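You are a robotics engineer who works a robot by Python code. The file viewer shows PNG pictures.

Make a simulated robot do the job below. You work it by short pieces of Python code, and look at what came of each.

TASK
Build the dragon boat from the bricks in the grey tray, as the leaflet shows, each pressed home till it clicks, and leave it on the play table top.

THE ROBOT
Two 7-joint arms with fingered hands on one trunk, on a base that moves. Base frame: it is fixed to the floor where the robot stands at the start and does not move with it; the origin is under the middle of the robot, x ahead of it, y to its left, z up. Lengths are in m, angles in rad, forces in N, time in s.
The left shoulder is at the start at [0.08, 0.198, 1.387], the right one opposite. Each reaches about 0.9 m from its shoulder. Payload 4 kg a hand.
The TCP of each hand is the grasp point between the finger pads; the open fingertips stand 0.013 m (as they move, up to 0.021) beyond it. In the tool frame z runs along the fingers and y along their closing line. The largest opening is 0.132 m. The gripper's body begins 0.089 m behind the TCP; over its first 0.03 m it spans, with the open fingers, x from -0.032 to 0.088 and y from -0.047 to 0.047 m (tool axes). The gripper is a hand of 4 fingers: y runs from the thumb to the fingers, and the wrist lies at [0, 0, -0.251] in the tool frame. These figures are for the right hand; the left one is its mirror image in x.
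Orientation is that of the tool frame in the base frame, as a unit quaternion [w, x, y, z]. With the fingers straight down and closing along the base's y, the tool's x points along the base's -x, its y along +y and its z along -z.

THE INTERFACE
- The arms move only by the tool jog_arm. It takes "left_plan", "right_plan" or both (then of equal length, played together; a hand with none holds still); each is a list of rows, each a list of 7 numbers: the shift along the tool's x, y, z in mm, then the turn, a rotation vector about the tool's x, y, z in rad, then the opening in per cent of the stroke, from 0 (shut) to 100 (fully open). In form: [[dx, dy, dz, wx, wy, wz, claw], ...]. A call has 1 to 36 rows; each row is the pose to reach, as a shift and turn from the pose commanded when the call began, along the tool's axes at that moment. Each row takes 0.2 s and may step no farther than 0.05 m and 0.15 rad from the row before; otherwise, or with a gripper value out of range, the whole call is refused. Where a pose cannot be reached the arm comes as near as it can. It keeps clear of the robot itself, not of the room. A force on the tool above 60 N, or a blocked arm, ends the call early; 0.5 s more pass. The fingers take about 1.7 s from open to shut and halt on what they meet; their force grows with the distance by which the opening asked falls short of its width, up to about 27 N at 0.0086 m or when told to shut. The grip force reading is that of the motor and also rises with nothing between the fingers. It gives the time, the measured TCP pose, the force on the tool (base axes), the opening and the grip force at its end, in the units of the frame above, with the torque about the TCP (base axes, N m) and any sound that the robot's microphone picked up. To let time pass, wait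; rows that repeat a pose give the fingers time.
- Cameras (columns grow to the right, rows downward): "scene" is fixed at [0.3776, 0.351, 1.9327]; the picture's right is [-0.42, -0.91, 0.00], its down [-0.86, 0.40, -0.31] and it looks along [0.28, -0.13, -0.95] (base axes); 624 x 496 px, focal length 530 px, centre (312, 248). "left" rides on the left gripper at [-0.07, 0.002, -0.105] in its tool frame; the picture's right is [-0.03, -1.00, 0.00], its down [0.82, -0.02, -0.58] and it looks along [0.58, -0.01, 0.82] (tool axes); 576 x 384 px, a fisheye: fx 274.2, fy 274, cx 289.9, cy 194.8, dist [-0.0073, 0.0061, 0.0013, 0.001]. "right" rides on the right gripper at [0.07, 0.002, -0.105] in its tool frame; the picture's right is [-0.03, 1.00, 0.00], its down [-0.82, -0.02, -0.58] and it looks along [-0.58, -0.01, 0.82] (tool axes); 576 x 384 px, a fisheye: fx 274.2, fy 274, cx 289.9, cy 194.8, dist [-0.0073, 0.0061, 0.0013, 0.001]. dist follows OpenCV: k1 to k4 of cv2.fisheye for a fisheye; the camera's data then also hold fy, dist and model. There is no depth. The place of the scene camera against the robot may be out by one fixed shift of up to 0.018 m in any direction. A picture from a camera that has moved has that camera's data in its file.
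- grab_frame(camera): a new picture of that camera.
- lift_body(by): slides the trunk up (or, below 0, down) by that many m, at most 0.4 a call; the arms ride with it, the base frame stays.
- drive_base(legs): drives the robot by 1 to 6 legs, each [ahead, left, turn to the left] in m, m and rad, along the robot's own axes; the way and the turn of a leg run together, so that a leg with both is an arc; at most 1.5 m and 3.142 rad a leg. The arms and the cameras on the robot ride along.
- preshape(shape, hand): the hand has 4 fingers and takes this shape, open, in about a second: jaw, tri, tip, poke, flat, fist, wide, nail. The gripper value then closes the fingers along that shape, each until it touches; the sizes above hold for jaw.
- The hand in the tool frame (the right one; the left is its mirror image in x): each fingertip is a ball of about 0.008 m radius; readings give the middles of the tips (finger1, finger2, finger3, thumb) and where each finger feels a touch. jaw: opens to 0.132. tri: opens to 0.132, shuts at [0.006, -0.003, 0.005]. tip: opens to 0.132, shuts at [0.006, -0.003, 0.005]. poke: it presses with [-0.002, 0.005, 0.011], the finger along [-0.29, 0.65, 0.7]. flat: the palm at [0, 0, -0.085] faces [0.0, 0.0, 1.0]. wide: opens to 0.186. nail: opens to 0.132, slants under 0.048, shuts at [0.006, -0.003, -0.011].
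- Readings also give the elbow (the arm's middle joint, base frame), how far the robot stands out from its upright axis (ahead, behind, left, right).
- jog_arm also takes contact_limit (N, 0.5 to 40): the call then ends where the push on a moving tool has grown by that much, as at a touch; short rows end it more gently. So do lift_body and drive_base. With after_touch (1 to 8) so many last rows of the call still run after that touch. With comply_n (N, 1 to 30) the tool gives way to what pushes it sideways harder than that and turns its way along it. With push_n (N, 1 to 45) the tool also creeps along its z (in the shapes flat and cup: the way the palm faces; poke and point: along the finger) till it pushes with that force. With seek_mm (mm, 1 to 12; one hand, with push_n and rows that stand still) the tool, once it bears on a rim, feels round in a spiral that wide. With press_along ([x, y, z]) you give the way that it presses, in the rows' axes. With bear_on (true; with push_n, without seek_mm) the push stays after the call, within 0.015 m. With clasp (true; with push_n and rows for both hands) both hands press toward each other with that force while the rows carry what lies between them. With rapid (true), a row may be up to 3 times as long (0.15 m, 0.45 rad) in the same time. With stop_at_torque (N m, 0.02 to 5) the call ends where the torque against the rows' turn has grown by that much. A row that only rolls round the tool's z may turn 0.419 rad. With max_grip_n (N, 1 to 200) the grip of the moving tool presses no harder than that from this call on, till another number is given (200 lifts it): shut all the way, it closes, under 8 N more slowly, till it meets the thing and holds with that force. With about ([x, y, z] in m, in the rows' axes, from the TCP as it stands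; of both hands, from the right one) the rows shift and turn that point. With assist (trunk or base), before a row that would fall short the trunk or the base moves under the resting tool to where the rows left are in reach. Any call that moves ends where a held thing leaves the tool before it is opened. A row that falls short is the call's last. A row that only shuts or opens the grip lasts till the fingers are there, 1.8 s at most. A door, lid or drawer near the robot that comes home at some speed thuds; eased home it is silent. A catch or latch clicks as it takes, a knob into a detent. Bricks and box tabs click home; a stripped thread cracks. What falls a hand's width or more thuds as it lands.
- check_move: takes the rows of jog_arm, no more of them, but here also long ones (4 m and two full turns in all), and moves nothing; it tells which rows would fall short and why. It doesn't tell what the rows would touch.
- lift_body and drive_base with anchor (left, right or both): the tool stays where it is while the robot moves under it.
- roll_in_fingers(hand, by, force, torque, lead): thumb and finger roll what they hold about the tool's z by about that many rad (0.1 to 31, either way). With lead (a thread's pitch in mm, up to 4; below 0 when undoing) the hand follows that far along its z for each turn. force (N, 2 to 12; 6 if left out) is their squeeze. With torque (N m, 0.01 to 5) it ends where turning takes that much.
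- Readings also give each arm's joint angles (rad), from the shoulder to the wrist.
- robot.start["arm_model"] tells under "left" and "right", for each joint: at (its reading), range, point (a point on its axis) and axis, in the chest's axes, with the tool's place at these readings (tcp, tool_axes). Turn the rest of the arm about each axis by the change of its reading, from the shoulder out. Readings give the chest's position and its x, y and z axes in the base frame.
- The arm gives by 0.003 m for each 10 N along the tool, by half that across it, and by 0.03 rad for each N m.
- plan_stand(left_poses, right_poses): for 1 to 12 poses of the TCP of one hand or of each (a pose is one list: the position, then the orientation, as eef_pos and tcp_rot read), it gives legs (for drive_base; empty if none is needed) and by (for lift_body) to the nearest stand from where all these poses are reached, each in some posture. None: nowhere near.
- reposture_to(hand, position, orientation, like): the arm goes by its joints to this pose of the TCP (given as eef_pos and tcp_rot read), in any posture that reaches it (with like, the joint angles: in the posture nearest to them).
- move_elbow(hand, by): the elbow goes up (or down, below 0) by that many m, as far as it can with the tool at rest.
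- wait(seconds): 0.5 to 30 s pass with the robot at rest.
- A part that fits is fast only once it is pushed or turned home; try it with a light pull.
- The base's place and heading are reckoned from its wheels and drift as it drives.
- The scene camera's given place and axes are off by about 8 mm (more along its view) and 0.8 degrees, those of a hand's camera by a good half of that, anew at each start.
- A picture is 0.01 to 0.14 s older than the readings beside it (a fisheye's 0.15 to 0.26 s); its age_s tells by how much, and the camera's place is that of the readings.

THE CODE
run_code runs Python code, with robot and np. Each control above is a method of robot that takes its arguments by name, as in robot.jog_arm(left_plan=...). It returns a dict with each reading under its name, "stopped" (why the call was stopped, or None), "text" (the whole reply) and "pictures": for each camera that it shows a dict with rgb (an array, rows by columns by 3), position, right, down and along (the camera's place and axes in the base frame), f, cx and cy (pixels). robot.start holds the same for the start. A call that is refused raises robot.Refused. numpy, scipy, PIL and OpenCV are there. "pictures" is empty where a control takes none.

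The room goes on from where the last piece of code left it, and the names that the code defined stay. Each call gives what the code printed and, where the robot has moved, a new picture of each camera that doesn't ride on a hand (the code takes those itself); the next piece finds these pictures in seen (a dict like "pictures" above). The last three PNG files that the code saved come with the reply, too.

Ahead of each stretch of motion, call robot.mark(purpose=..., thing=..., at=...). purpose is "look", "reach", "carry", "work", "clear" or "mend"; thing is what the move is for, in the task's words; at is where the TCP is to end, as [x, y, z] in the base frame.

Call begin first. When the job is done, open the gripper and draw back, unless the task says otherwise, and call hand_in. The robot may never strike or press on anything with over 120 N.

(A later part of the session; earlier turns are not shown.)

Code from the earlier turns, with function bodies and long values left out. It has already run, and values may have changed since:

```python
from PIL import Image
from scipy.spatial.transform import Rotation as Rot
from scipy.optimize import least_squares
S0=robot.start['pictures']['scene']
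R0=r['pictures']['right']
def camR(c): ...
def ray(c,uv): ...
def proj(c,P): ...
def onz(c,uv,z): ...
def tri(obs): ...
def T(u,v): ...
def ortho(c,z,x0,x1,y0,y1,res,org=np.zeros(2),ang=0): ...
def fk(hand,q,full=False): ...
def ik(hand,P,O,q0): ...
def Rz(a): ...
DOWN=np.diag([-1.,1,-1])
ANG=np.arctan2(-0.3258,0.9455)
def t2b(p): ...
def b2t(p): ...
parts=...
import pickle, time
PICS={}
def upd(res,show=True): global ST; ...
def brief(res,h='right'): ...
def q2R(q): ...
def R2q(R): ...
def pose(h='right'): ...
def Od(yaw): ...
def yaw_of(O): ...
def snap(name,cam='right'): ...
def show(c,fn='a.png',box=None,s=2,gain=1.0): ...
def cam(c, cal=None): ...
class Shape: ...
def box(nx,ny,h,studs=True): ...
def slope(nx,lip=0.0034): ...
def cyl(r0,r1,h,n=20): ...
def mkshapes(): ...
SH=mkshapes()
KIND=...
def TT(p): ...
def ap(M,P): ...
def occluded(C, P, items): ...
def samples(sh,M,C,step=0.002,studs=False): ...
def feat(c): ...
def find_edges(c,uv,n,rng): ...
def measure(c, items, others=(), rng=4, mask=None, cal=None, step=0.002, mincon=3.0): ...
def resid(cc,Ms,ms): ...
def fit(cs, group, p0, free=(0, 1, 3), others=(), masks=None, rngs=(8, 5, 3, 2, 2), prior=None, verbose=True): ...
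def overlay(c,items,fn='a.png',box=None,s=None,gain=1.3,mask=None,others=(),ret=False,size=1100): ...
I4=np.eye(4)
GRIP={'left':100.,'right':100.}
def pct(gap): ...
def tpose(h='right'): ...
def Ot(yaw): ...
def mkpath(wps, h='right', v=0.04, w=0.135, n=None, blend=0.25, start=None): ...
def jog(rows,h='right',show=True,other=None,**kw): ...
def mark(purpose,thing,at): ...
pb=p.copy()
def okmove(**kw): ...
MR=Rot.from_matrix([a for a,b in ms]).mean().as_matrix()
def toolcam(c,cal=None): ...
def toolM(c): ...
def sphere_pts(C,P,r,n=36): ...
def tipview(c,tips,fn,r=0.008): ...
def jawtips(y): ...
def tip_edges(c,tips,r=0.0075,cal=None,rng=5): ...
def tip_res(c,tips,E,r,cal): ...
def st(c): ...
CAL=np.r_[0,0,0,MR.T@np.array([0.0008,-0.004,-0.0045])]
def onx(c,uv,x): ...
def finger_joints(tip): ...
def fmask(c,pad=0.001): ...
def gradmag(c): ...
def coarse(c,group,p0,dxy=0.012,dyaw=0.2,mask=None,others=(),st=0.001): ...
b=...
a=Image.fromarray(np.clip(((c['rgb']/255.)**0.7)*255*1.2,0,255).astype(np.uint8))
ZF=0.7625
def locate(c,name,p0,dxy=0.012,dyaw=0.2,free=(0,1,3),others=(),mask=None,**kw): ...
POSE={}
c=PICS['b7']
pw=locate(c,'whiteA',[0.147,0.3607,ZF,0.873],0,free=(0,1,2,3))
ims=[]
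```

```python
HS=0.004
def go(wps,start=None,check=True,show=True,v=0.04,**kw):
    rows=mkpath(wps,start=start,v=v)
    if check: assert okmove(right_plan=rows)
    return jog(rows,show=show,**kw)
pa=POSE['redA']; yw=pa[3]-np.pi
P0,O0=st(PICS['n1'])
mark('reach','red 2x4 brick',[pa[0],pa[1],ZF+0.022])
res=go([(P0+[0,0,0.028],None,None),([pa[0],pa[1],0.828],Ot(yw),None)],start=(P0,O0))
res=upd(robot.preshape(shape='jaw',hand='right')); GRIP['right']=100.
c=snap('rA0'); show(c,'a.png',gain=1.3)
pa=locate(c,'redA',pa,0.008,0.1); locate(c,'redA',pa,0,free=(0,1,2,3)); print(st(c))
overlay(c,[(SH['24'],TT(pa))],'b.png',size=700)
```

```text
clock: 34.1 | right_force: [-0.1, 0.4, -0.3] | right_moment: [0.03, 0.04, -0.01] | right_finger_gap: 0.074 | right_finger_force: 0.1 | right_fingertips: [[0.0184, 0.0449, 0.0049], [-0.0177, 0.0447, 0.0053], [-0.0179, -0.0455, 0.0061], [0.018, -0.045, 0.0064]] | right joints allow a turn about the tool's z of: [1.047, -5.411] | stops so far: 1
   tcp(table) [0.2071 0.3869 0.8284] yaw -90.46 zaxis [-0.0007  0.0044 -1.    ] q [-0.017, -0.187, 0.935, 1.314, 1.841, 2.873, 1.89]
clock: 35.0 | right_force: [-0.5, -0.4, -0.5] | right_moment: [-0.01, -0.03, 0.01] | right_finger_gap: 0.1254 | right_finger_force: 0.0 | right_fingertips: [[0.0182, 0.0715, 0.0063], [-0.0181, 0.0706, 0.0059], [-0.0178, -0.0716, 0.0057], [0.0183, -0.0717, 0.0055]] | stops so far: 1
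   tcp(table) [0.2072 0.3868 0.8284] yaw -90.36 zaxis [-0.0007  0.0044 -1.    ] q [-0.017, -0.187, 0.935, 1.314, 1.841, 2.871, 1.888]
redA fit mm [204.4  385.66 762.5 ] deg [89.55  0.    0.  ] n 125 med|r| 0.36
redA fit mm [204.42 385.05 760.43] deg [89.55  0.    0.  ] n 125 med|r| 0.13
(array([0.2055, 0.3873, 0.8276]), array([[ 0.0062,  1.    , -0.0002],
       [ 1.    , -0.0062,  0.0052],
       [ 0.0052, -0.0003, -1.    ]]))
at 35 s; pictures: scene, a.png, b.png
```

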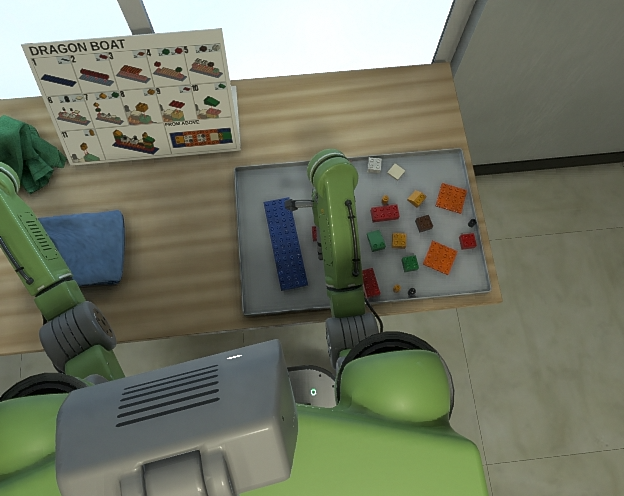

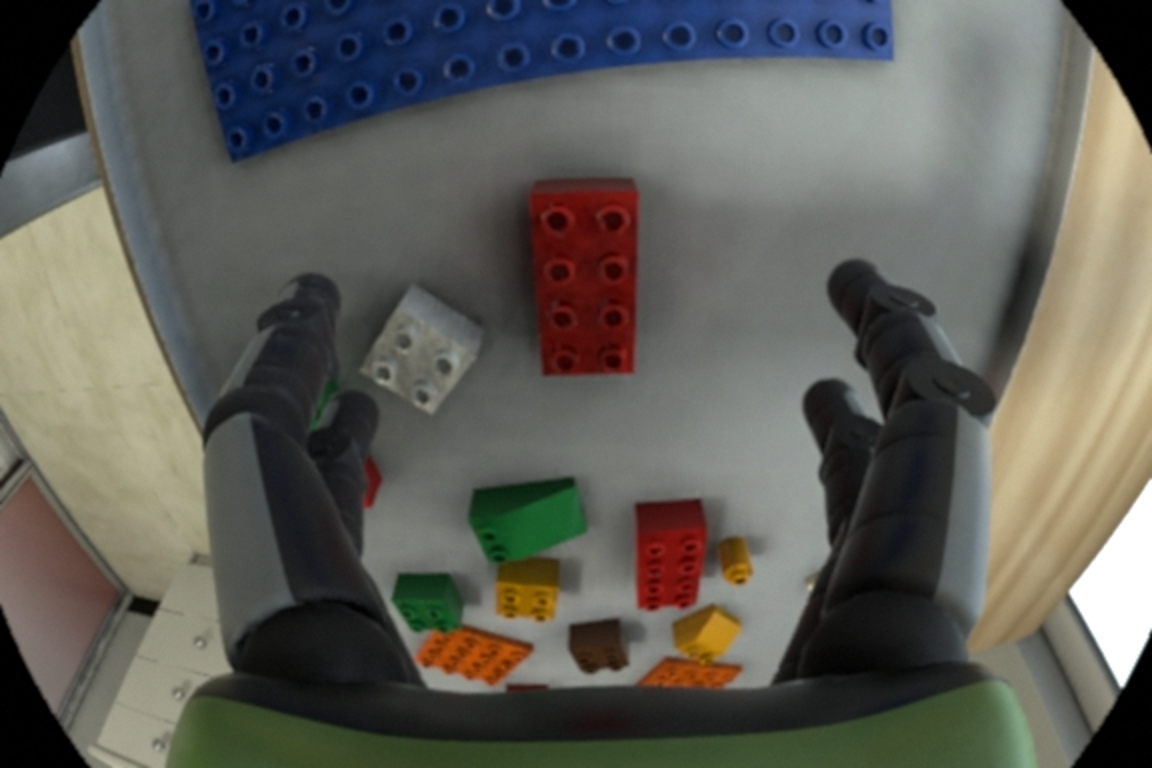

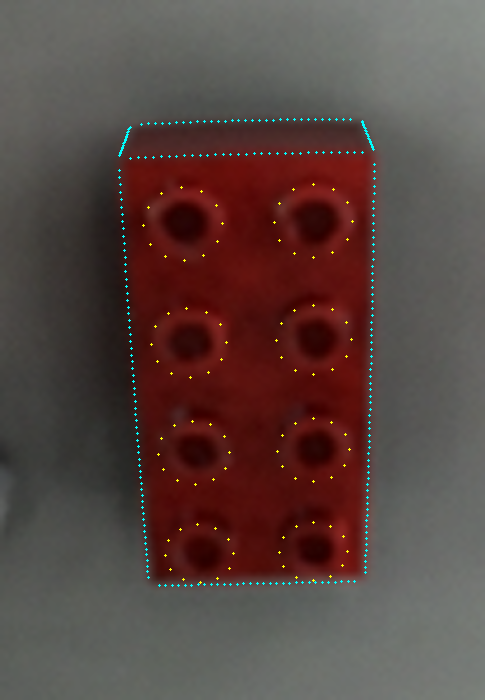

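```python
dirs={'redB':((733,398),(868,383)),'redC':((743,808),(705,670)),'or1':((1038,528),(1162,578)),'or2':((1087,238),(1210,277)),'red22':((1180,495),(1246,491)),'greenA':((585,690),(652,686)),'greenB':((890,610),(955,600)),'whiteB':((720,111),(784,116)),'brown':((955,418),(1019,399)),'tile':((851,141),(902,181)),'yslope':((985,326),(935,296)),'gold':((838,490),(903,489)),'red23':((607,222),(597,128)),'gslope':((768,555),(745,485))}
SCN={}
for k in parts:
    h=SH[KIND[k]].h; P=b2t(onz(S0,T(*parts[k]),ZF+h*0.75)[0]); yw=0
    if k in dirs:
        a,b=[b2t(onz(S0,T(*u),ZF+h)[0]) for u in dirs[k]]; yw=np.arctan2(*(b-a)[1::-1])
    SCN[k]=np.array([P[0],P[1],ZF,yw,0,0])
print(SCN['whiteA'][:2]-POSE['whiteA'][:2],SCN['blue'][:2]-[0.195,0.4963],SCN['redA'][:2]-[0.209,0.396])
def visfrac(c,name,p,mk):
    cc=cam(c); sh=SH[KIND[name]]; uv=proj(cc,ap(TT(p),samples(sh,TT(p),cc['position'])[0])).round().astype(int)
    ok=(uv[:,0]>5)&(uv[:,0]<570)&(uv[:,1]>4)&(uv[:,1]<378)&(np.hypot(uv[:,0]-290,uv[:,1]-195)<300)
    ok[ok]=~mk[uv[ok,1],uv[ok,0]]; return ok.mean()
for k in('d0','d1','b0','b1b','b3','b7','n1','rA0'): PICS[k]['mk']=fmask(PICS[k])
off=np.array([-0.001,0.004,0,0,0,0])
for k in parts:
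    if k in POSE: continue
    p0=SCN[k]+off
    cands=[(visfrac(PICS[n],k,p0,PICS[n]['mk'])>0.8,-np.linalg.norm(cam(PICS[n])['position']-p0[:3]),n) for n in('d0','d1','b0','b3','rA0')]
    ok,_,n=max(cands); print(n,ok,end=' ')
    POSE[k]=locate(PICS[n],k,p0,0.007,0.12 if KIND[k] not in('rnd','cone') else 0,free=(0,1,3) if KIND[k] not in('rnd','cone') else (0,1)) if ok else p0
    print('    minus scene',np.round((POSE[k]-SCN[k])[:2]*1000,1),np.round(np.degrees(POSE[k]-SCN[k])[3],1))
def items(names): return [(SH[KIND[k]],TT(POSE[k])) for k in names]
overlay(PICS['d0'],items([k for k in parts if k not in('blue','redA')]),'a.png',size=1200,gain=1.1)
overlay(PICS['rA0'],items(parts),'b.png',box=(150,120,430,350),size=1200,gain=1.1)
```

```text
[-0.0037 -0.0006] [-0.0097 -0.0051] [-0.0085 -0.0027]
rA0 True redB fit mm [240.87 238.89 762.5 ] deg [-87.07   0.     0.  ] n 155 med|r| 0.41
    minus scene [ 6.6 -1. ] 2.0
b0 True redC fit mm [ 76.47 299.2  762.5 ] deg [9.02 0.   0.  ] n 142 med|r| 0.26
    minus scene [5.9 1.1] 1.7
d1 True or1 fit mm [123.64 121.02 762.5 ] deg [-119.42    0.      0.  ] n 138 med|r| 0.58
    minus scene [ 8.1 -7.2] 0.1
b0 True or2 fit mm [270.63  68.16 762.5 ] deg [-99.34   0.     0.  ] n 106 med|r| 0.66
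    minus scene [11.6 -8.1] 16.1
d0 True red22 fit mm [155.71  51.75 762.5 ] deg [-84.71   0.     0.  ] n 108 med|r| 0.49
    minus scene [ 9.  -7.9] 7.5
b0 True greenA fit mm [ 87.41 345.06 762.5 ] deg [-90.76   0.     0.  ] n 82 med|r| 0.16
    minus scene [5.7 1.8] 1.5
d1 True greenB fit mm [113.35 196.37 762.5 ] deg [-85.03   0.     0.  ] n 109 med|r| 0.23
    minus scene [ 5.3 -4. ] 1.7
rA0 False     minus scene [-1.  4.] 0.0
rA0 True brown fit mm [206.51 148.76 762.5 ] deg [-78.83   0.     0.  ] n 87 med|r| 0.32
    minus scene [ 5.8 -3.8] -0.3
d1 True blackA fit mm [ 46.37 202.91 762.5 ] deg [0. 0. 0.] n 41 med|r| 0.44
    minus scene [ 6.  -3.8] 0.0
d1 True blackB fit mm [200.91  30.91 762.5 ] deg [0. 0. 0.] n 43 med|r| 0.39
    minus scene [ 11.1 -10. ] 0.0
b3 True tile fit mm [355.15 191.55 762.5 ] deg [-135.09    0.      0.  ] n 99 med|r| 0.25
    minus scene [13.6 -4.1] 3.0
rA0 True yslope fit mm [273.18 155.57 762.5 ] deg [39.2  0.   0. ] n 104 med|r| 0.38
    minus scene [ 9.3 -3.6] -10.8
rA0 True gold fit mm [168.55 216.31 762.5 ] deg [-99.42   0.     0.  ] n 76 med|r| 0.43
    minus scene [ 3.3 -0.5] -4.5
d0 True red23 fit mm [368.53 319.89 762.5 ] deg [-0.85  0.    0.  ] n 114 med|r| 0.23
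    minus scene [10.2  2.3] 0.6
rA0 True gslope fit mm [175.87 268.91 762.5 ] deg [7.6 0.  0. ] n 124 med|r| 0.37
    minus scene [ 6.7 -0.4] -1.9
rA0 True coneA fit mm [276.05 232.5  762.5 ] deg [0. 0. 0.] n 37 med|r| 0.49
    minus scene [ 6.6 -1.8] 0.0
d1 True coneB fit mm [ 57.19 235.83 762.5 ] deg [0. 0. 0.] n 38 med|r| 0.55
    minus scene [ 4.7 -3.3] 0.0
at 35 s; pictures: a.png, b.png
```

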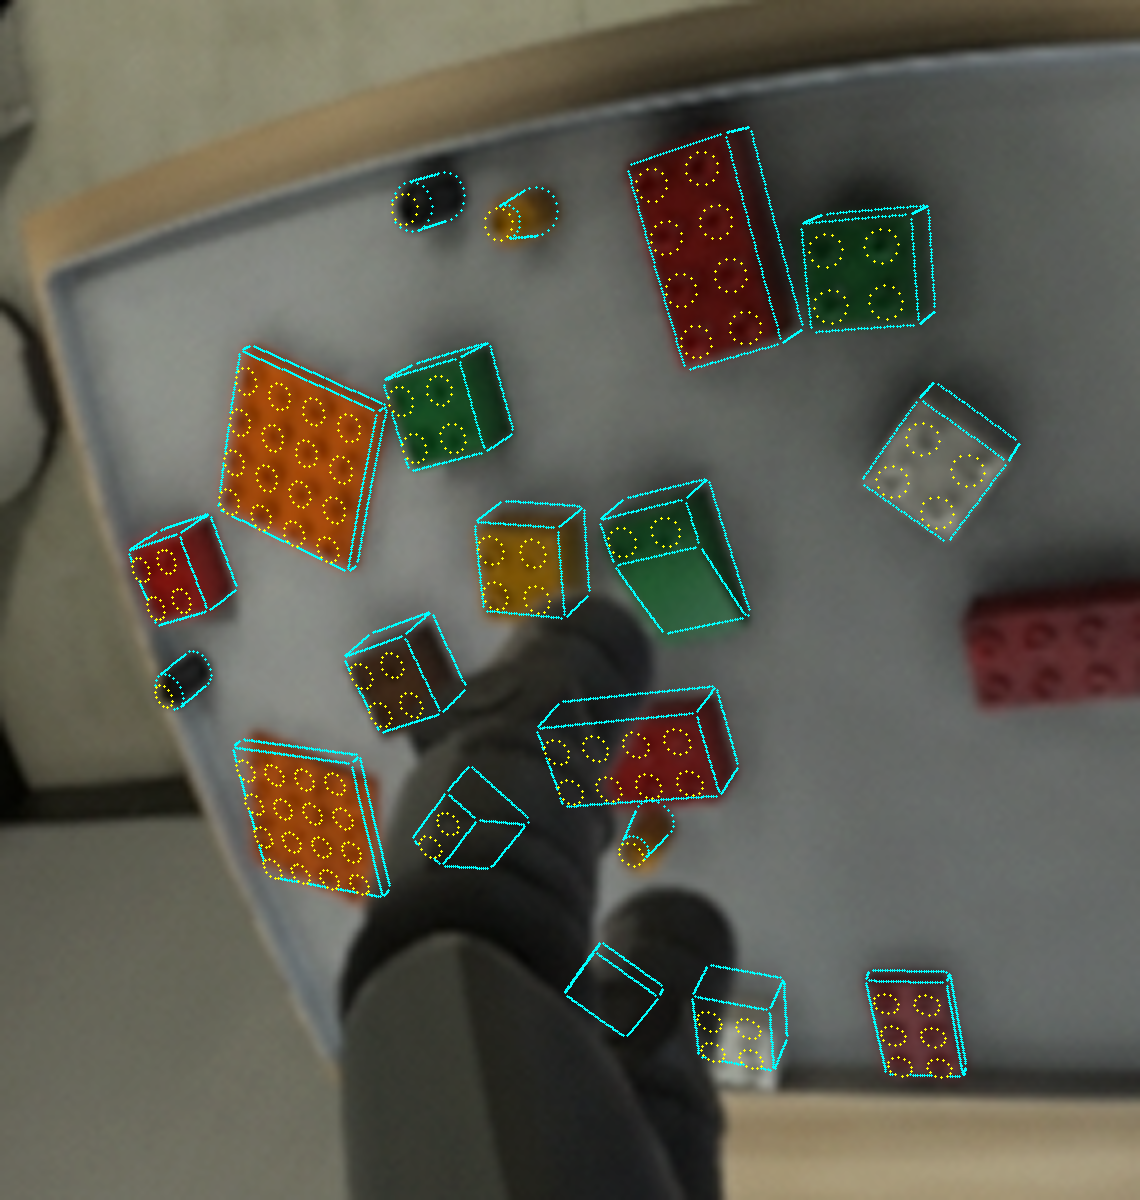

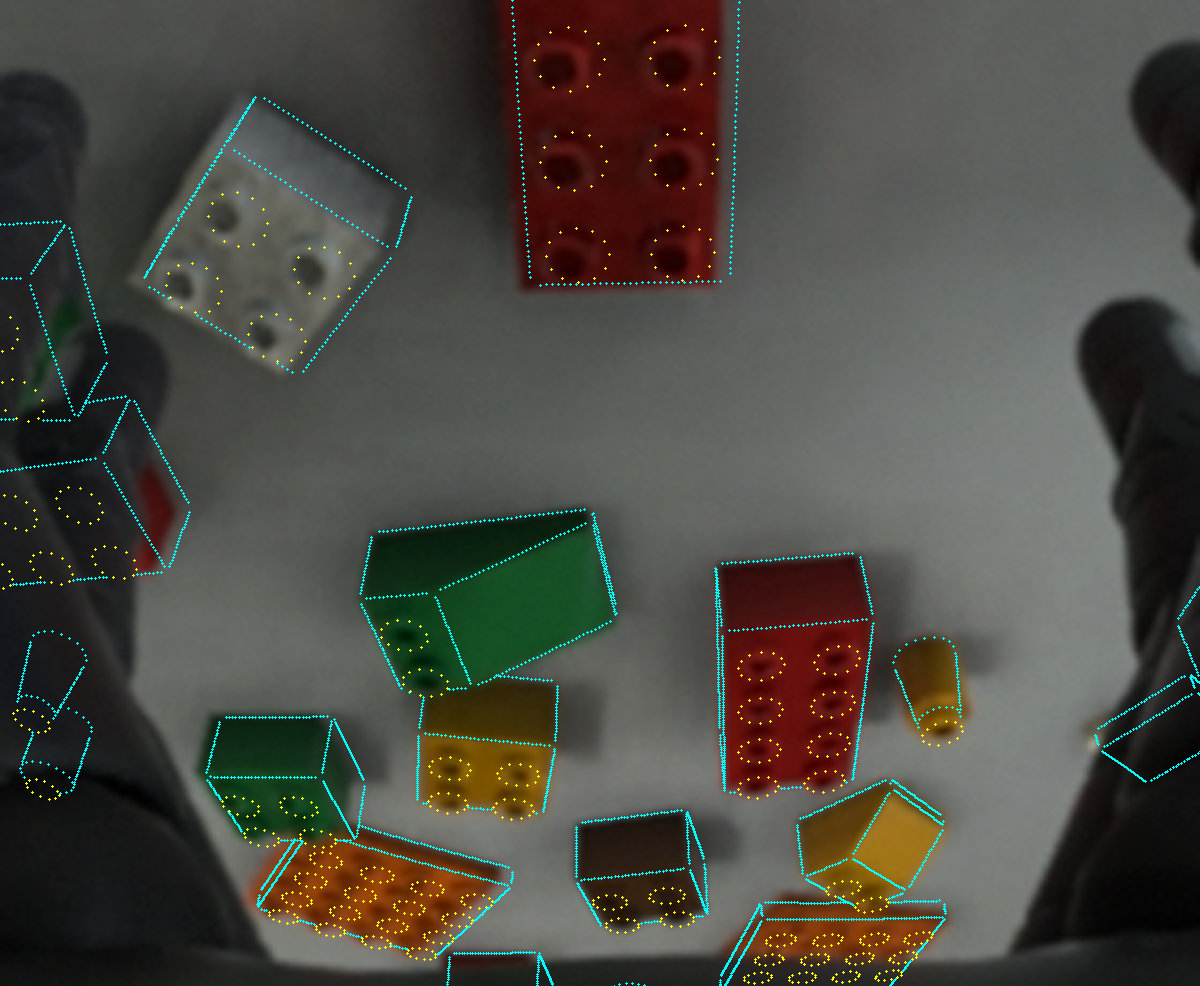

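```python
KIND['coneA']=KIND['coneB']='rnd'
POSE['or2'][3]=np.radians(-115); POSE['or2'][:2]=[0.2706,0.071]; POSE['whiteB'][:2]+=[0.011,-0.005]
KIND['blue0']='blue'; KIND['redA0']='24'; POSE['blue0']=np.array([0.195,0.4963,ZF,0.022,0,0]); POSE['redA0']=np.array([0.209,0.396,ZF,np.radians(94.4),0,0])
def camd(c,cal,d,fs=1):
    cc=cam(c,cal); R=Rot.from_rotvec(d[3:]).as_matrix()@camR(cc); cc['position']=cc['position']+d[:3]; cc['right'],cc['down'],cc['along']=R.T
    cc['f']=cc['f']*fs; cc['fy']=cc['fy']*fs
    return cc
def bundle(views,iters=(5,3,2,2),scale=False):
    global CAL,ZF
    names=sorted({k for n,ks in views for k in ks}); nv=len(views)
    x=np.r_[CAL,ZF,1.0,np.zeros(6*nv),np.concatenate([POSE[k][[0,1,3]] for k in names])]
    xs=np.r_[[.005]*3,[.002]*3,.002,.005,np.tile([.001]*3+[.002]*3,nv),np.tile([.001,.001,.02],len(names))]
    o=8+6*nv; C0=CAL.copy()
    def Ms(x):
        D={}
        for i,k in enumerate(names):
            a=x[o+3*i:o+3*i+3]; M=TT([a[0],a[1],x[6],a[2]]); M[:3,:3]*=x[7]; D[k]=M
        return D
    for rng in iters:
        D=Ms(x); mss=[]
        for i,(n,ks) in enumerate(views):
            c=PICS[n]; cc=camd(c,x[:6],x[8+6*i:14+6*i])
            fake=dict(c); feat(c); fake['F']=c['F']; fake['position']=t2b(cc['position']); fake['right'],fake['down'],fake['along']=(Rz(ANG)@camR(cc)).T
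            mk=c['mk'].copy(); yy,xx=np.mgrid[:384,:576]; mk|=np.hypot(xx-290,yy-195)>290
            mss.append(measure(fake,[(SH[KIND[k]],D[k]) for k in ks],(),rng,mk,cal=np.zeros(6),step=0.004))
        def f(x):
            D=Ms(x); r=[resid(camd(PICS[n],x[:6],x[8+6*i:14+6*i]),[D[k] for k in ks],ms) for i,((n,ks),ms) in enumerate(zip(views,mss))]
            r=np.concatenate(r); s=max(0.35,rng/5); r=np.sign(r)*s*np.sqrt(np.log1p((r/s)**2))
            return np.r_[r/0.6,(x[8:o].reshape(-1,6)/([.0006]*3+[.002]*3)).ravel(),x[:3]/0.008,(x[3:6]-C0[3:])/0.002,(x[7]-1)/(0.02 if scale else 1e-5),(x[o+2::3]-y0)/0.3]
        y0=x[o+2::3].copy(); s=least_squares(f,x,x_scale=xs,max_nfev=6); x=s.x
        print(rng,'cost',round(s.cost),'rot deg',np.degrees(x[:3]),'shift tool',MR@x[3:6]*1000,'ZF',round(x[6],4),'scale',round(x[7],4))
    print(np.c_[x[8:o].reshape(-1,6)[:,:3]*1000,x[8:o].reshape(-1,6)[:,3:]*1000].round(1))
    return x,{k:np.array([x[o+3*i],x[o+3*i+1],x[6],x[o+3*i+2],0,0]) for i,k in enumerate(names)}
rest=[k for k in parts if k not in('blue','redA')]
POSE['redA']=pa
views=[(n,rest+['blue0','redA0']) for n in('d0','d1','b0','b3','b7')]+[(n,rest+['blue','redA']) for n in('n1','rA0')]
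t=time.time(); xb,PB=bundle(views,scale=True); print(time.time()-t)
```

```text
5 cost 1506 rot deg [ 0.1828  0.2338 -0.5362] shift tool [ 2.4304 -4.1987 -4.5036] ZF 0.7637 scale 0.9885
3 cost 613 rot deg [ 0.2021  0.2241 -0.5555] shift tool [ 2.4468 -4.0956 -4.509 ] ZF 0.7636 scale 0.9888
2 cost 383 rot deg [ 0.2257  0.2129 -0.5505] shift tool [ 2.4563 -3.9632 -4.5156] ZF 0.7635 scale 0.989
2 cost 378 rot deg [ 0.2275  0.2148 -0.5588] shift tool [ 2.4575 -3.9715 -4.5165] ZF 0.7635 scale 0.9889
[[ 0.4  0.6  0.4 -0.2 -1.6 -0.2]
 [ 0.3  0.7  0.2 -0.1 -1.6 -1.2]
 [ 0.1 -0.8 -0.7 -1.7  5.4 -0.3]
 [-0.6 -0.4 -0.7  0.4  1.5  0.7]
 [-0.4  0.7 -0.3 -1.3  1.4 -1.6]
 [ 0.1 -0.9  0.2  0.7  0.4  1.5]
 [ 0.1  0.1  0.9 -5.3 -1.9  1.6]]
44.33856797218323
at 35 s; pictures: none, as the robot has not moved
```

```python
CAL=xb[:6].copy(); ZF=float(xb[6]); POSE.update(PB)
PITCH=0.01582; HB=0.019; HP=0.00633; SH=mkshapes()
def intool(c,p): 
    M=np.linalg.inv(toolM(c))@TT(p); R=M[:3,:3]@DOWN
    return np.round(M[:3,3]*1000,2),np.round(np.degrees(Rot.from_matrix(R).as_rotvec()),2)
c=PICS['b7']; print('floor in tool at nail touch',intool(c,locate(c,'blue',POSE['blue0'],0,free=(0,1,2,3))))
c=PICS['rA0']; pa=locate(c,'redA',POSE['redA'],0,free=(0,1,2,3)); pa=locate(c,'redA',POSE['redA'],0)
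yw=pa[3]-np.pi; g=pct(0.041); P0,O0=st(c)
rows=[[0,0,0,0,0,0,g]]
rows=mkpath([([pa[0],pa[1],ZF+0.055],Ot(yw),g)],start=(P0,O0),n=5)
GRIP['right']=g
tail=mkpath([([pa[0],pa[1],ZF+0.0215],Ot(yw),g)],start=(P0,O0),n=1)[0]
a=np.array(rows[-1]); b=np.array(tail)
rows+=[list(a+(b-a)*t) for t in(0.12,0.35,0.62,0.86,1)]
for r_ in rows: r_[6]=g
print(np.array(rows).round(3))
res=jog(rows)
c=snap('rA1'); pa=locate(c,'redA',pa,0,free=(0,1,2,3)); print(intool(c,pa))
overlay(c,[(SH['24'],TT(pa))],'a.png',box=(130,40,450,290))
```

```text
blue fit mm [192.35 496.18 764.4 ] deg [2.04 0.   0.  ] n 204 med|r| 0.09
floor in tool at nail touch (array([ 1.6 , -0.17, 14.31]), array([ 0.13,  0.01, -0.99]))
redA fit mm [204.81 388.16 762.07] deg [90.14  0.    0.  ] n 125 med|r| 0.16
redA fit mm [204.79 388.59 763.49] deg [90.13  0.    0.  ] n 123 med|r| 0.23
[[ 0.103 -0.058  0.775 -0.    -0.    -0.001 31.061]
 [ 0.409 -0.229  3.079 -0.    -0.002 -0.003 31.061]
 [ 0.836 -0.469  6.293 -0.    -0.004 -0.006 31.061]
 [ 1.122 -0.629  8.447 -0.    -0.005 -0.008 31.061]
 [ 1.205 -0.676  9.073 -0.    -0.005 -0.009 31.061]
 [ 1.184 -0.675 13.093 -0.    -0.005 -0.009 31.061]
 [ 1.144 -0.673 20.798 -0.    -0.005 -0.009 31.061]
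 [ 1.098 -0.67  29.842 -0.    -0.005 -0.009 31.061]
 [ 1.056 -0.668 37.882 -0.    -0.005 -0.009 31.061]
 [ 1.032 -0.667 42.572 -0.    -0.005 -0.009 31.061]]
clock: 37.6 | right_force: [0.0, -0.7, -0.3] | right_moment: [0.01, -0.01, 0.01] | right_finger_gap: 0.0411 | right_finger_force: 0.0 | right_fingertips: [[0.0179, 0.0279, 0.006], [-0.0187, 0.0277, 0.0048], [-0.0177, -0.0286, 0.0049], [0.0178, -0.0286, 0.0045]] | right joints allow a turn about the tool's z of: [1.047, -5.411] | stops so far: 1
   tcp(table) [0.2064 0.387  0.7861] yaw -90.52 zaxis [ 0.0018 -0.0061 -1.    ] q [-0.026, -0.113, 0.674, 1.438, 2.035, 2.644, 2.098]
redA fit mm [204.82 387.17 762.58] deg [90.15  0.    0.  ] n 119 med|r| 0.13
(array([-0.3 ,  0.26, 23.13]), array([  0.52,  -0.44, 179.58]))
at 38 s; pictures: scene, a.png
```

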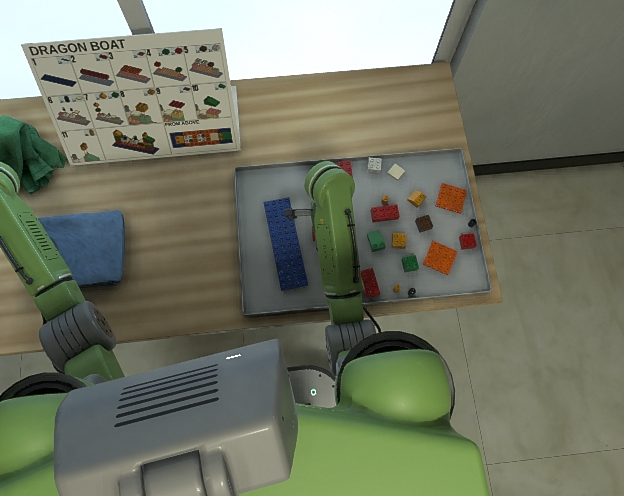

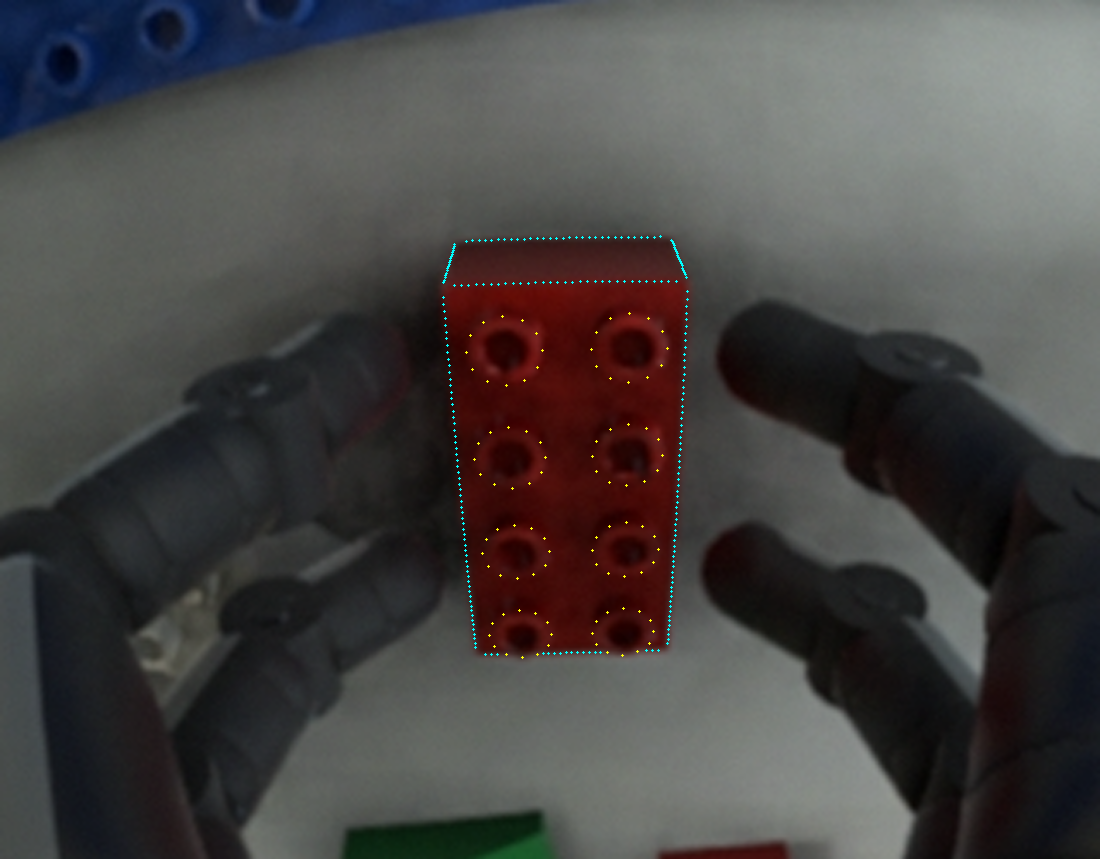

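```python
res=jog([[0,0,2.3,0,0,0,g],[0,0,2.3,0,0,0,0]],max_grip_n=200)
c=snap('rA2'); pa=locate(c,'redA',pa,0,free=(0,1,2,3)); print(intool(c,pa))
overlay(c,[(SH['24'],TT(pa))],'a.png',box=(130,40,450,290))
```

```text
clock: 38.8 | right_force: [-1.8, 0.3, 15.1] | right_moment: [0.05, 0.04, 0.01] | right_finger_gap: 0.0183 | right_finger_force: 0.0 | right_fingertips: [[0.0179, 0.0202, 0.0063], [-0.018, 0.0201, 0.0058], [-0.0187, -0.0208, 0.0057], [0.0176, -0.019, 0.0062]] | right_touch: [[0.0193, 0.015, 0.0055], [-0.018, 0.0151, 0.006], -, [0.0181, -0.0149, 0.0063]] | right joints allow a turn about the tool's z of: [1.047, -5.411] | stops so far: 1
   tcp(table) [0.2058 0.3885 0.7871] yaw -90.37 zaxis [ 0.0074 -0.007  -0.9999] q [-0.028, -0.112, 0.672, 1.44, 2.039, 2.642, 2.1]
redA fit mm [204.99 389.36 764.21] deg [90.19  0.    0.  ] n 77 med|r| 0.12
(array([-0.72,  0.06, 23.02]), array([  0.45,  -1.02, 179.52]))
at 39 s; pictures: scene, a.png
```

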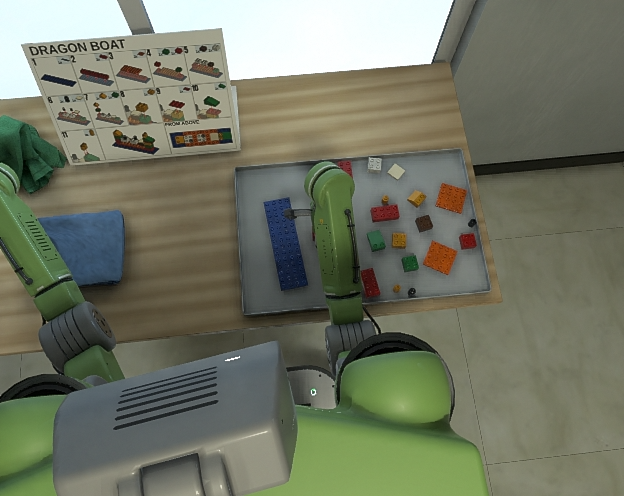

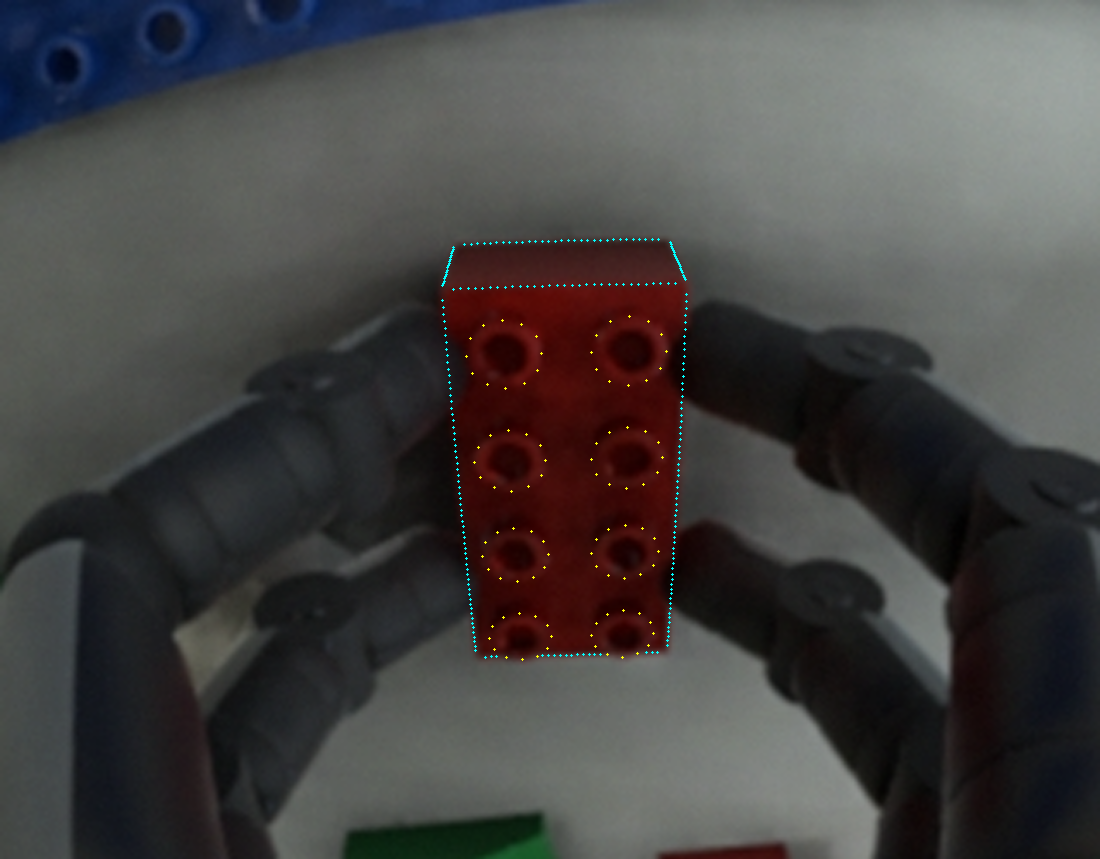

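```python
res=upd(robot.wait(seconds=0.5))
c=snap('rA3'); pa=locate(c,'redA',pa,0,free=(0,1,2,3)); print(intool(c,pa))
show(c,'a.png',box=(200,110,390,250),s=7,gain=2)
```

```text
clock: 39.3 | right_force: [1.0, 0.0, 4.1] | right_mean force: [-0.81, -0.58, 9.61] | right_moment: [0.06, 0.02, -0.06] | right_finger_gap: 0.0189 | right_finger_force: 26.9 | right_fingertips: [[0.019, 0.0198, 0.0048], [-0.018, 0.0177, 0.005], [-0.0177, -0.0182, 0.0052], [0.0178, -0.017, 0.005]] | stops so far: 1
   tcp(table) [0.2043 0.388  0.7856] yaw -90.52 zaxis [ 0.0018 -0.0061 -1.    ] q [-0.028, -0.112, 0.672, 1.438, 2.037, 2.642, 2.101]
redA fit mm [205.32 388.17 762.38] deg [87.42  0.    0.  ] n 71 med|r| 0.14
(array([-0.79,  0.21, 24.04]), array([  -0.4 ,    0.56, -177.78]))
at 39 s; pictures: scene, a.png
```

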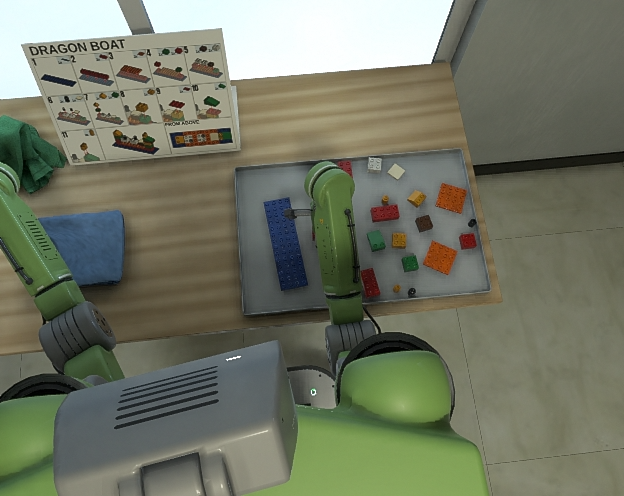

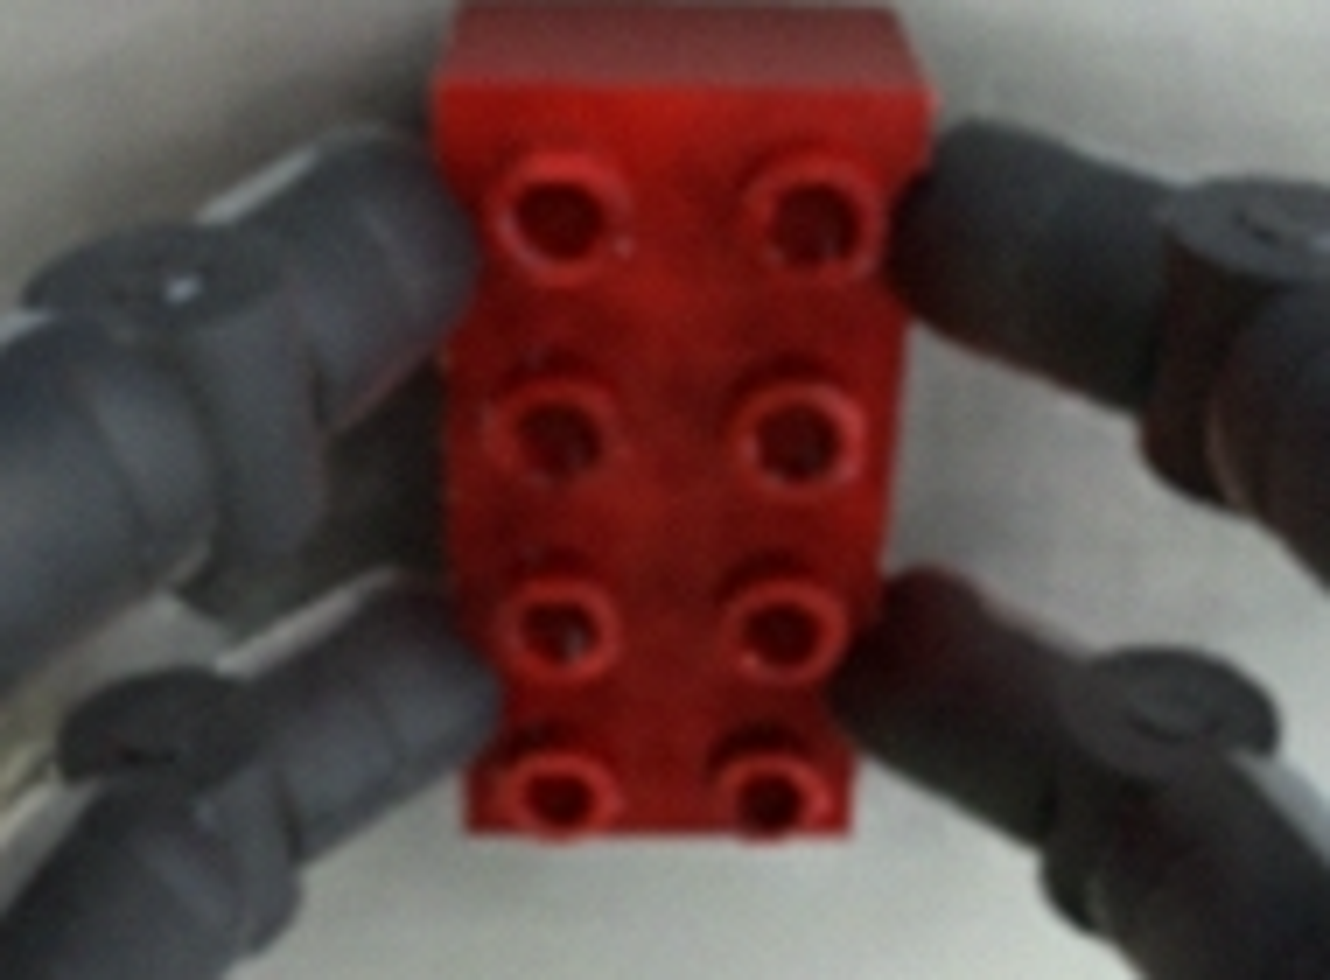

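```python
mark('mend','red 2x4 brick',[pa[0],pa[1],ZF+0.019])
g=pct(0.038)
res=jog([[0,0,0,0,0,0,g],[0,0,1,0,0,0,g],[0,0,1,0,0,0,g]])
c=snap('rA4'); pa=locate(c,'redA',pa,0.003,0.08,free=(0,1,2,3)); print(intool(c,pa))
```

```text
clock: 41.3 | right_force: [0.1, 0.2, 0.0] | right_moment: [-0.01, 0.0, 0.01] | right_finger_gap: 0.0373 | right_finger_force: 0.1 | right_fingertips: [[0.0175, 0.0269, 0.005], [-0.0179, 0.0279, 0.0053], [-0.0178, -0.0258, 0.0056], [0.0191, -0.0278, 0.0053]] | right joints allow a turn about the tool's z of: [1.047, -5.411] | stops so far: 1
   tcp(table) [0.2056 0.3868 0.7833] yaw -90.52 zaxis [ 0.0018 -0.0061 -1.    ] q [-0.026, -0.106, 0.656, 1.442, 2.047, 2.628, 2.112]
redA fit mm [206.42 388.3  762.29] deg [89.41  0.    0.  ] n 118 med|r| 0.14
(array([-0.04,  1.08, 21.14]), array([  -0.55,    0.55, -179.76]))
at 41 s; pictures: scene
```

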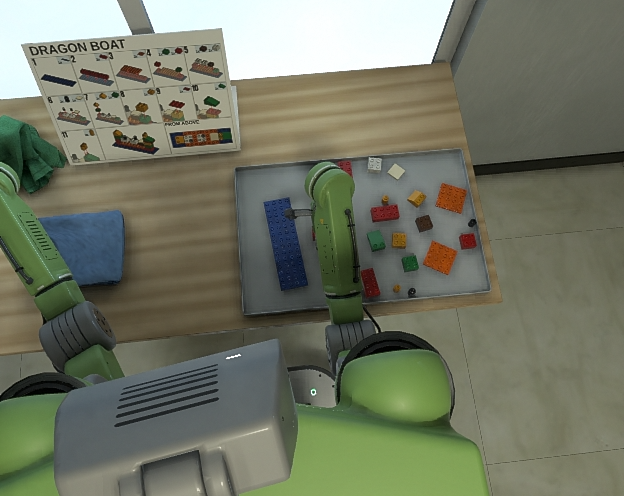

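```python
res=jog([[0,0.5,1.2,0,0,0,g],[0,0.5,1.2,0,0,0,g],[0,0.5,1.2,0,0,0,0],[0,0.5,1.2,0,0,0,0],[0,0.5,1.2,0,0,0,0]],max_grip_n=14)
c=snap('rA5'); pa=locate(c,'redA',pa,0.003,0.08,free=(0,1,2,3)); print(intool(c,pa))
show(c,'a.png',box=(200,110,390,250),s=5,gain=2)
```

```text
clock: 43.2 | right_force: [-1.1, -0.9, 4.1] | right_mean force: [-0.54, -0.19, 5.28] | right_moment: [0.12, -0.04, 0.03] | right_finger_gap: 0.0174 | right_finger_force: 13.8 | right_fingertips: [[0.0182, 0.0186, 0.0057], [-0.0182, 0.0168, 0.0058], [-0.0178, -0.0192, 0.0057], [0.0191, -0.0165, 0.0061]] | right joints allow a turn about the tool's z of: [1.047, -5.411] | stops so far: 1
   tcp(table) [0.2059 0.3866 0.784 ] yaw -90.62 zaxis [ 0.0046 -0.0065 -1.    ] q [-0.024, -0.105, 0.66, 1.442, 2.047, 2.632, 2.11]
redA fit mm [204.9  388.21 762.18] deg [86.04  0.    0.  ] n 70 med|r| 0.16
(array([-0.12,  0.49, 22.19]), array([  -0.33,    0.58, -176.51]))
at 43 s; pictures: scene, a.png
```

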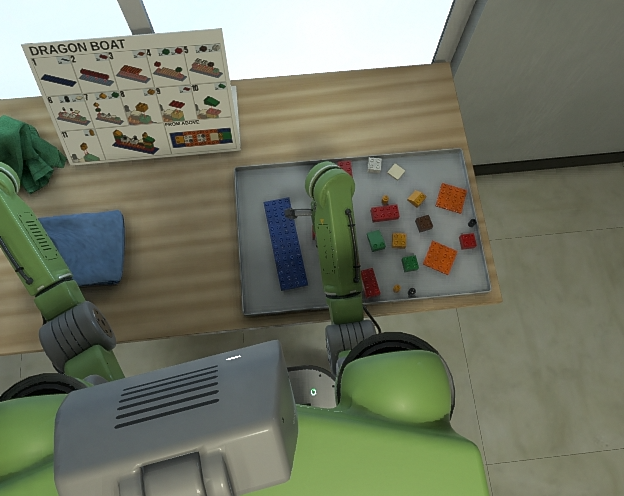

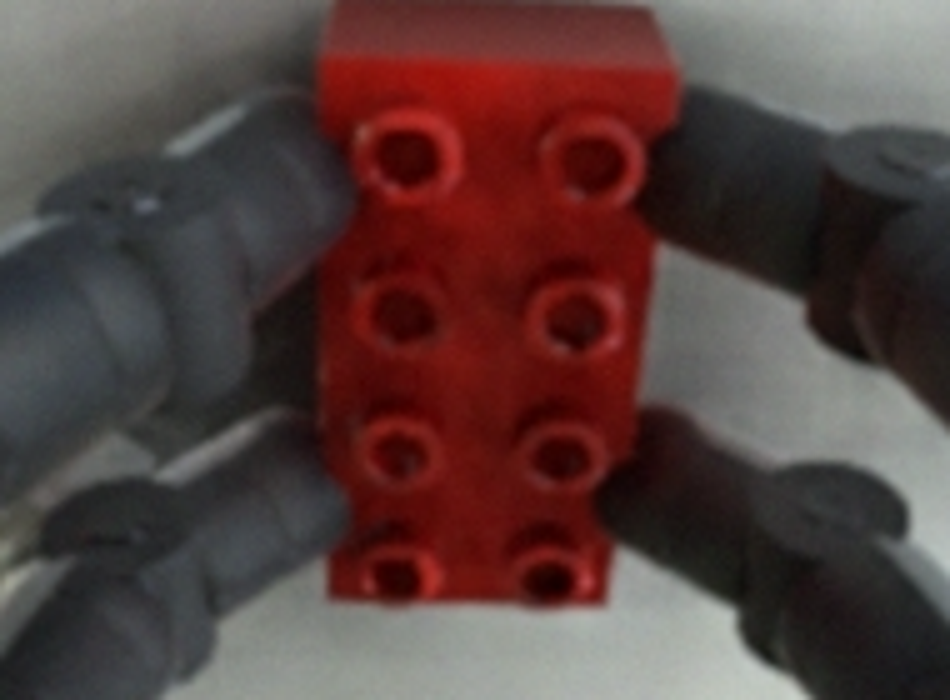

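```python
def yawM(M): return np.arctan2(M[1,0],M[0,0])
def M2p(M):
    y=yawM(M); rv=Rot.from_matrix(M[:3,:3]@Rz(y).T).as_rotvec(); return np.array([*M[:3,3],y+rv[2],rv[0],rv[1]])
def tr(x=0,y=0,z=0,yaw=0): return TT([x,y,z,yaw])
c=PICS['rA5']; H=np.linalg.inv(toolM(c))@TT(pa)      # part in tool
Mt=TT(POSE['blue'])@tr(z=HP+HS+0.009)@np.linalg.inv(H)
print(np.degrees(yaw_of(Rz(ANG)@Mt[:3,:3])))
P0,O0=st(c); yw=yaw_of(Rz(ANG)@Mt[:3,:3])
mark('carry','red 2x4 brick',Mt[:3,3])
res=go([(P0+[0,0,0.035],None,None),(Mt[:3,3]+[0,0,0.018],Ot(yw),None),(Mt[:3,3],None,None)],start=(P0,O0))
c=snap('rA6'); mk=fmask(c)
pa=M2p(toolM(c)@H)
pa=locate(c,'redA',pa,0.003,0.08,free=(0,1,2,3)); pa=locate(c,'redA',pa,0,free=(0,1,2,3,4,5)); print(intool(c,pa))
pb=locate(c,'blue',POSE['blue'],0.004,0.04,others=[(SH['24'],TT(pa))]); pb=locate(c,'blue',pb,0,free=(0,1,2,3),others=[(SH['24'],TT(pa))])
overlay(c,[(SH['24'],TT(pa)),(SH['blue'],TT(pb))],'a.png',gain=1.6)
print('brick in plate',M2p(np.linalg.inv(TT(pb))@TT(pa))*[1000,1000,1000,57.3,57.3,57.3])
```

```text
-169.4016771297846
right hand would fall short: row 10, 11, 12, 13, 14 (row 10: joint 6, 7 at its end (1 is at the shoulder); short by 0.007 m and 0.087 rad; another posture of the arm reaches the last pose; with assist the robot looks for a place from which the rows are in reach)
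right fingertips at the last pose, as now bent (base frame): [[0.78, 0.225, 0.796], [0.745, 0.232, 0.796], [0.75, 0.268, 0.797], [0.786, 0.26, 0.796]]
Traceback (most recent call last):
  File "code36", line 11, in <module>
    res=go([(P0+[0,0,0.035],None,None),(Mt[:3,3]+[0,0,0.018],Ot(yw),None),(Mt[:3,3],None,None)],start=(P0,O0))
  File "code28", line 5, in go
    if check: assert okmove(right_plan=rows)
                     ~~~~~~^^^^^^^^^^^^^^^^^
AssertionError
at 43 s; pictures: scene
```

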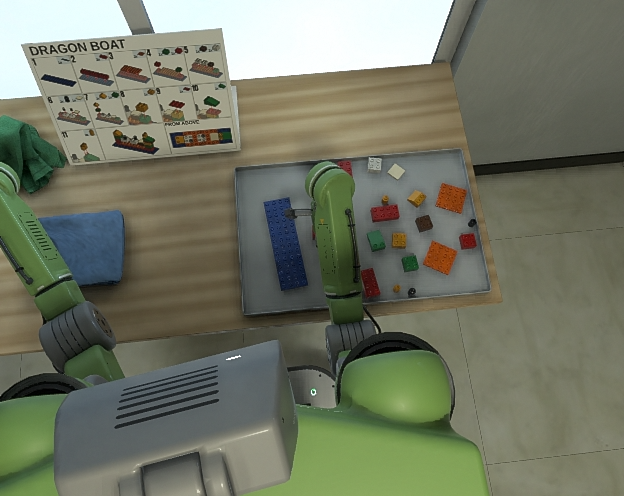

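```python
pa[3]-=np.pi; H=np.linalg.inv(toolM(c))@TT(pa)
Mt=TT(POSE['blue'])@tr(z=HP+HS+0.009)@np.linalg.inv(H)
def tyaw(M): return np.arctan2(-M[1,0],-M[0,0])
yw=tyaw(Mt); print(np.degrees(yw))
res=go([(P0+[0,0,0.035],None,None),(Mt[:3,3]+[0,0,0.018],Ot(yw),None),(Mt[:3,3],None,None)],start=(P0,O0))
c=snap('rA6'); mk=fmask(c)
pa=M2p(toolM(c)@H)
pa=locate(c,'redA',pa,0.003,0.08,free=(0,1,2,3)); pa=locate(c,'redA',pa,0,free=(0,1,2,3,4,5)); print(intool(c,pa))
pb=locate(c,'blue',POSE['blue'],0.004,0.04,others=[(SH['24'],TT(pa))]); pb=locate(c,'blue',pb,0,free=(0,1,2,3),others=[(SH['24'],TT(pa))])
overlay(c,[(SH['24'],TT(pa)),(SH['blue'],TT(pb))],'a.png',gain=1.6)
SC=np.array([1000,1000,1000,57.3,57.3,57.3])
print('brick in plate',M2p(np.linalg.inv(TT(pb))@TT(pa))*SC)
```

```text
10.598322870215389
clock: 46.9 | right_force: [0.1, -0.2, -0.1] | right_moment: [0.0, -0.02, 0.01] | right_finger_gap: 0.017 | right_finger_force: 14.1 | right_fingertips: [[0.0183, 0.0194, 0.005], [-0.0191, 0.0172, 0.0048], [-0.0169, -0.0174, 0.0049], [0.0193, -0.0162, 0.0054]] | right_touch: [[0.0188, 0.0175, 0.0047], [-0.0181, 0.0145, 0.0052], [-0.0186, -0.016, 0.0051], [0.0188, -0.0143, 0.0063]] | right joints allow a turn about the tool's z of: [2.618, -3.84] | stops so far: 1
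   tcp(table) [0.1925 0.4822 0.8021] yaw 10.52 zaxis [-0.0058  0.0024 -1.    ] q [-0.264, -0.267, 1.056, 1.147, 2.143, 2.52, 0.675]
redA fit mm [192.43 482.78 782.81] deg [ 7.99 -0.32  0.45] n 68 med|r| 0.13
redA fit mm [192.37 482.61 782.95] deg [ 7.84 -0.82  0.64] n 68 med|r| 0.13
(array([ 0.57,  0.83, 19.33]), array([0.84, 0.48, 2.89]))
blue fit mm [191.85 483.62 763.49] deg [7.03 0.   0.  ] n 122 med|r| 0.19
blue fit mm [192.57 483.71 762.93] deg [7.04 0.   0.  ] n 122 med|r| 0.1
brick in plate [-0.3308 -1.0693 20.0191  0.799  -0.7373  0.7327]
at 47 s; pictures: scene, a.png
```

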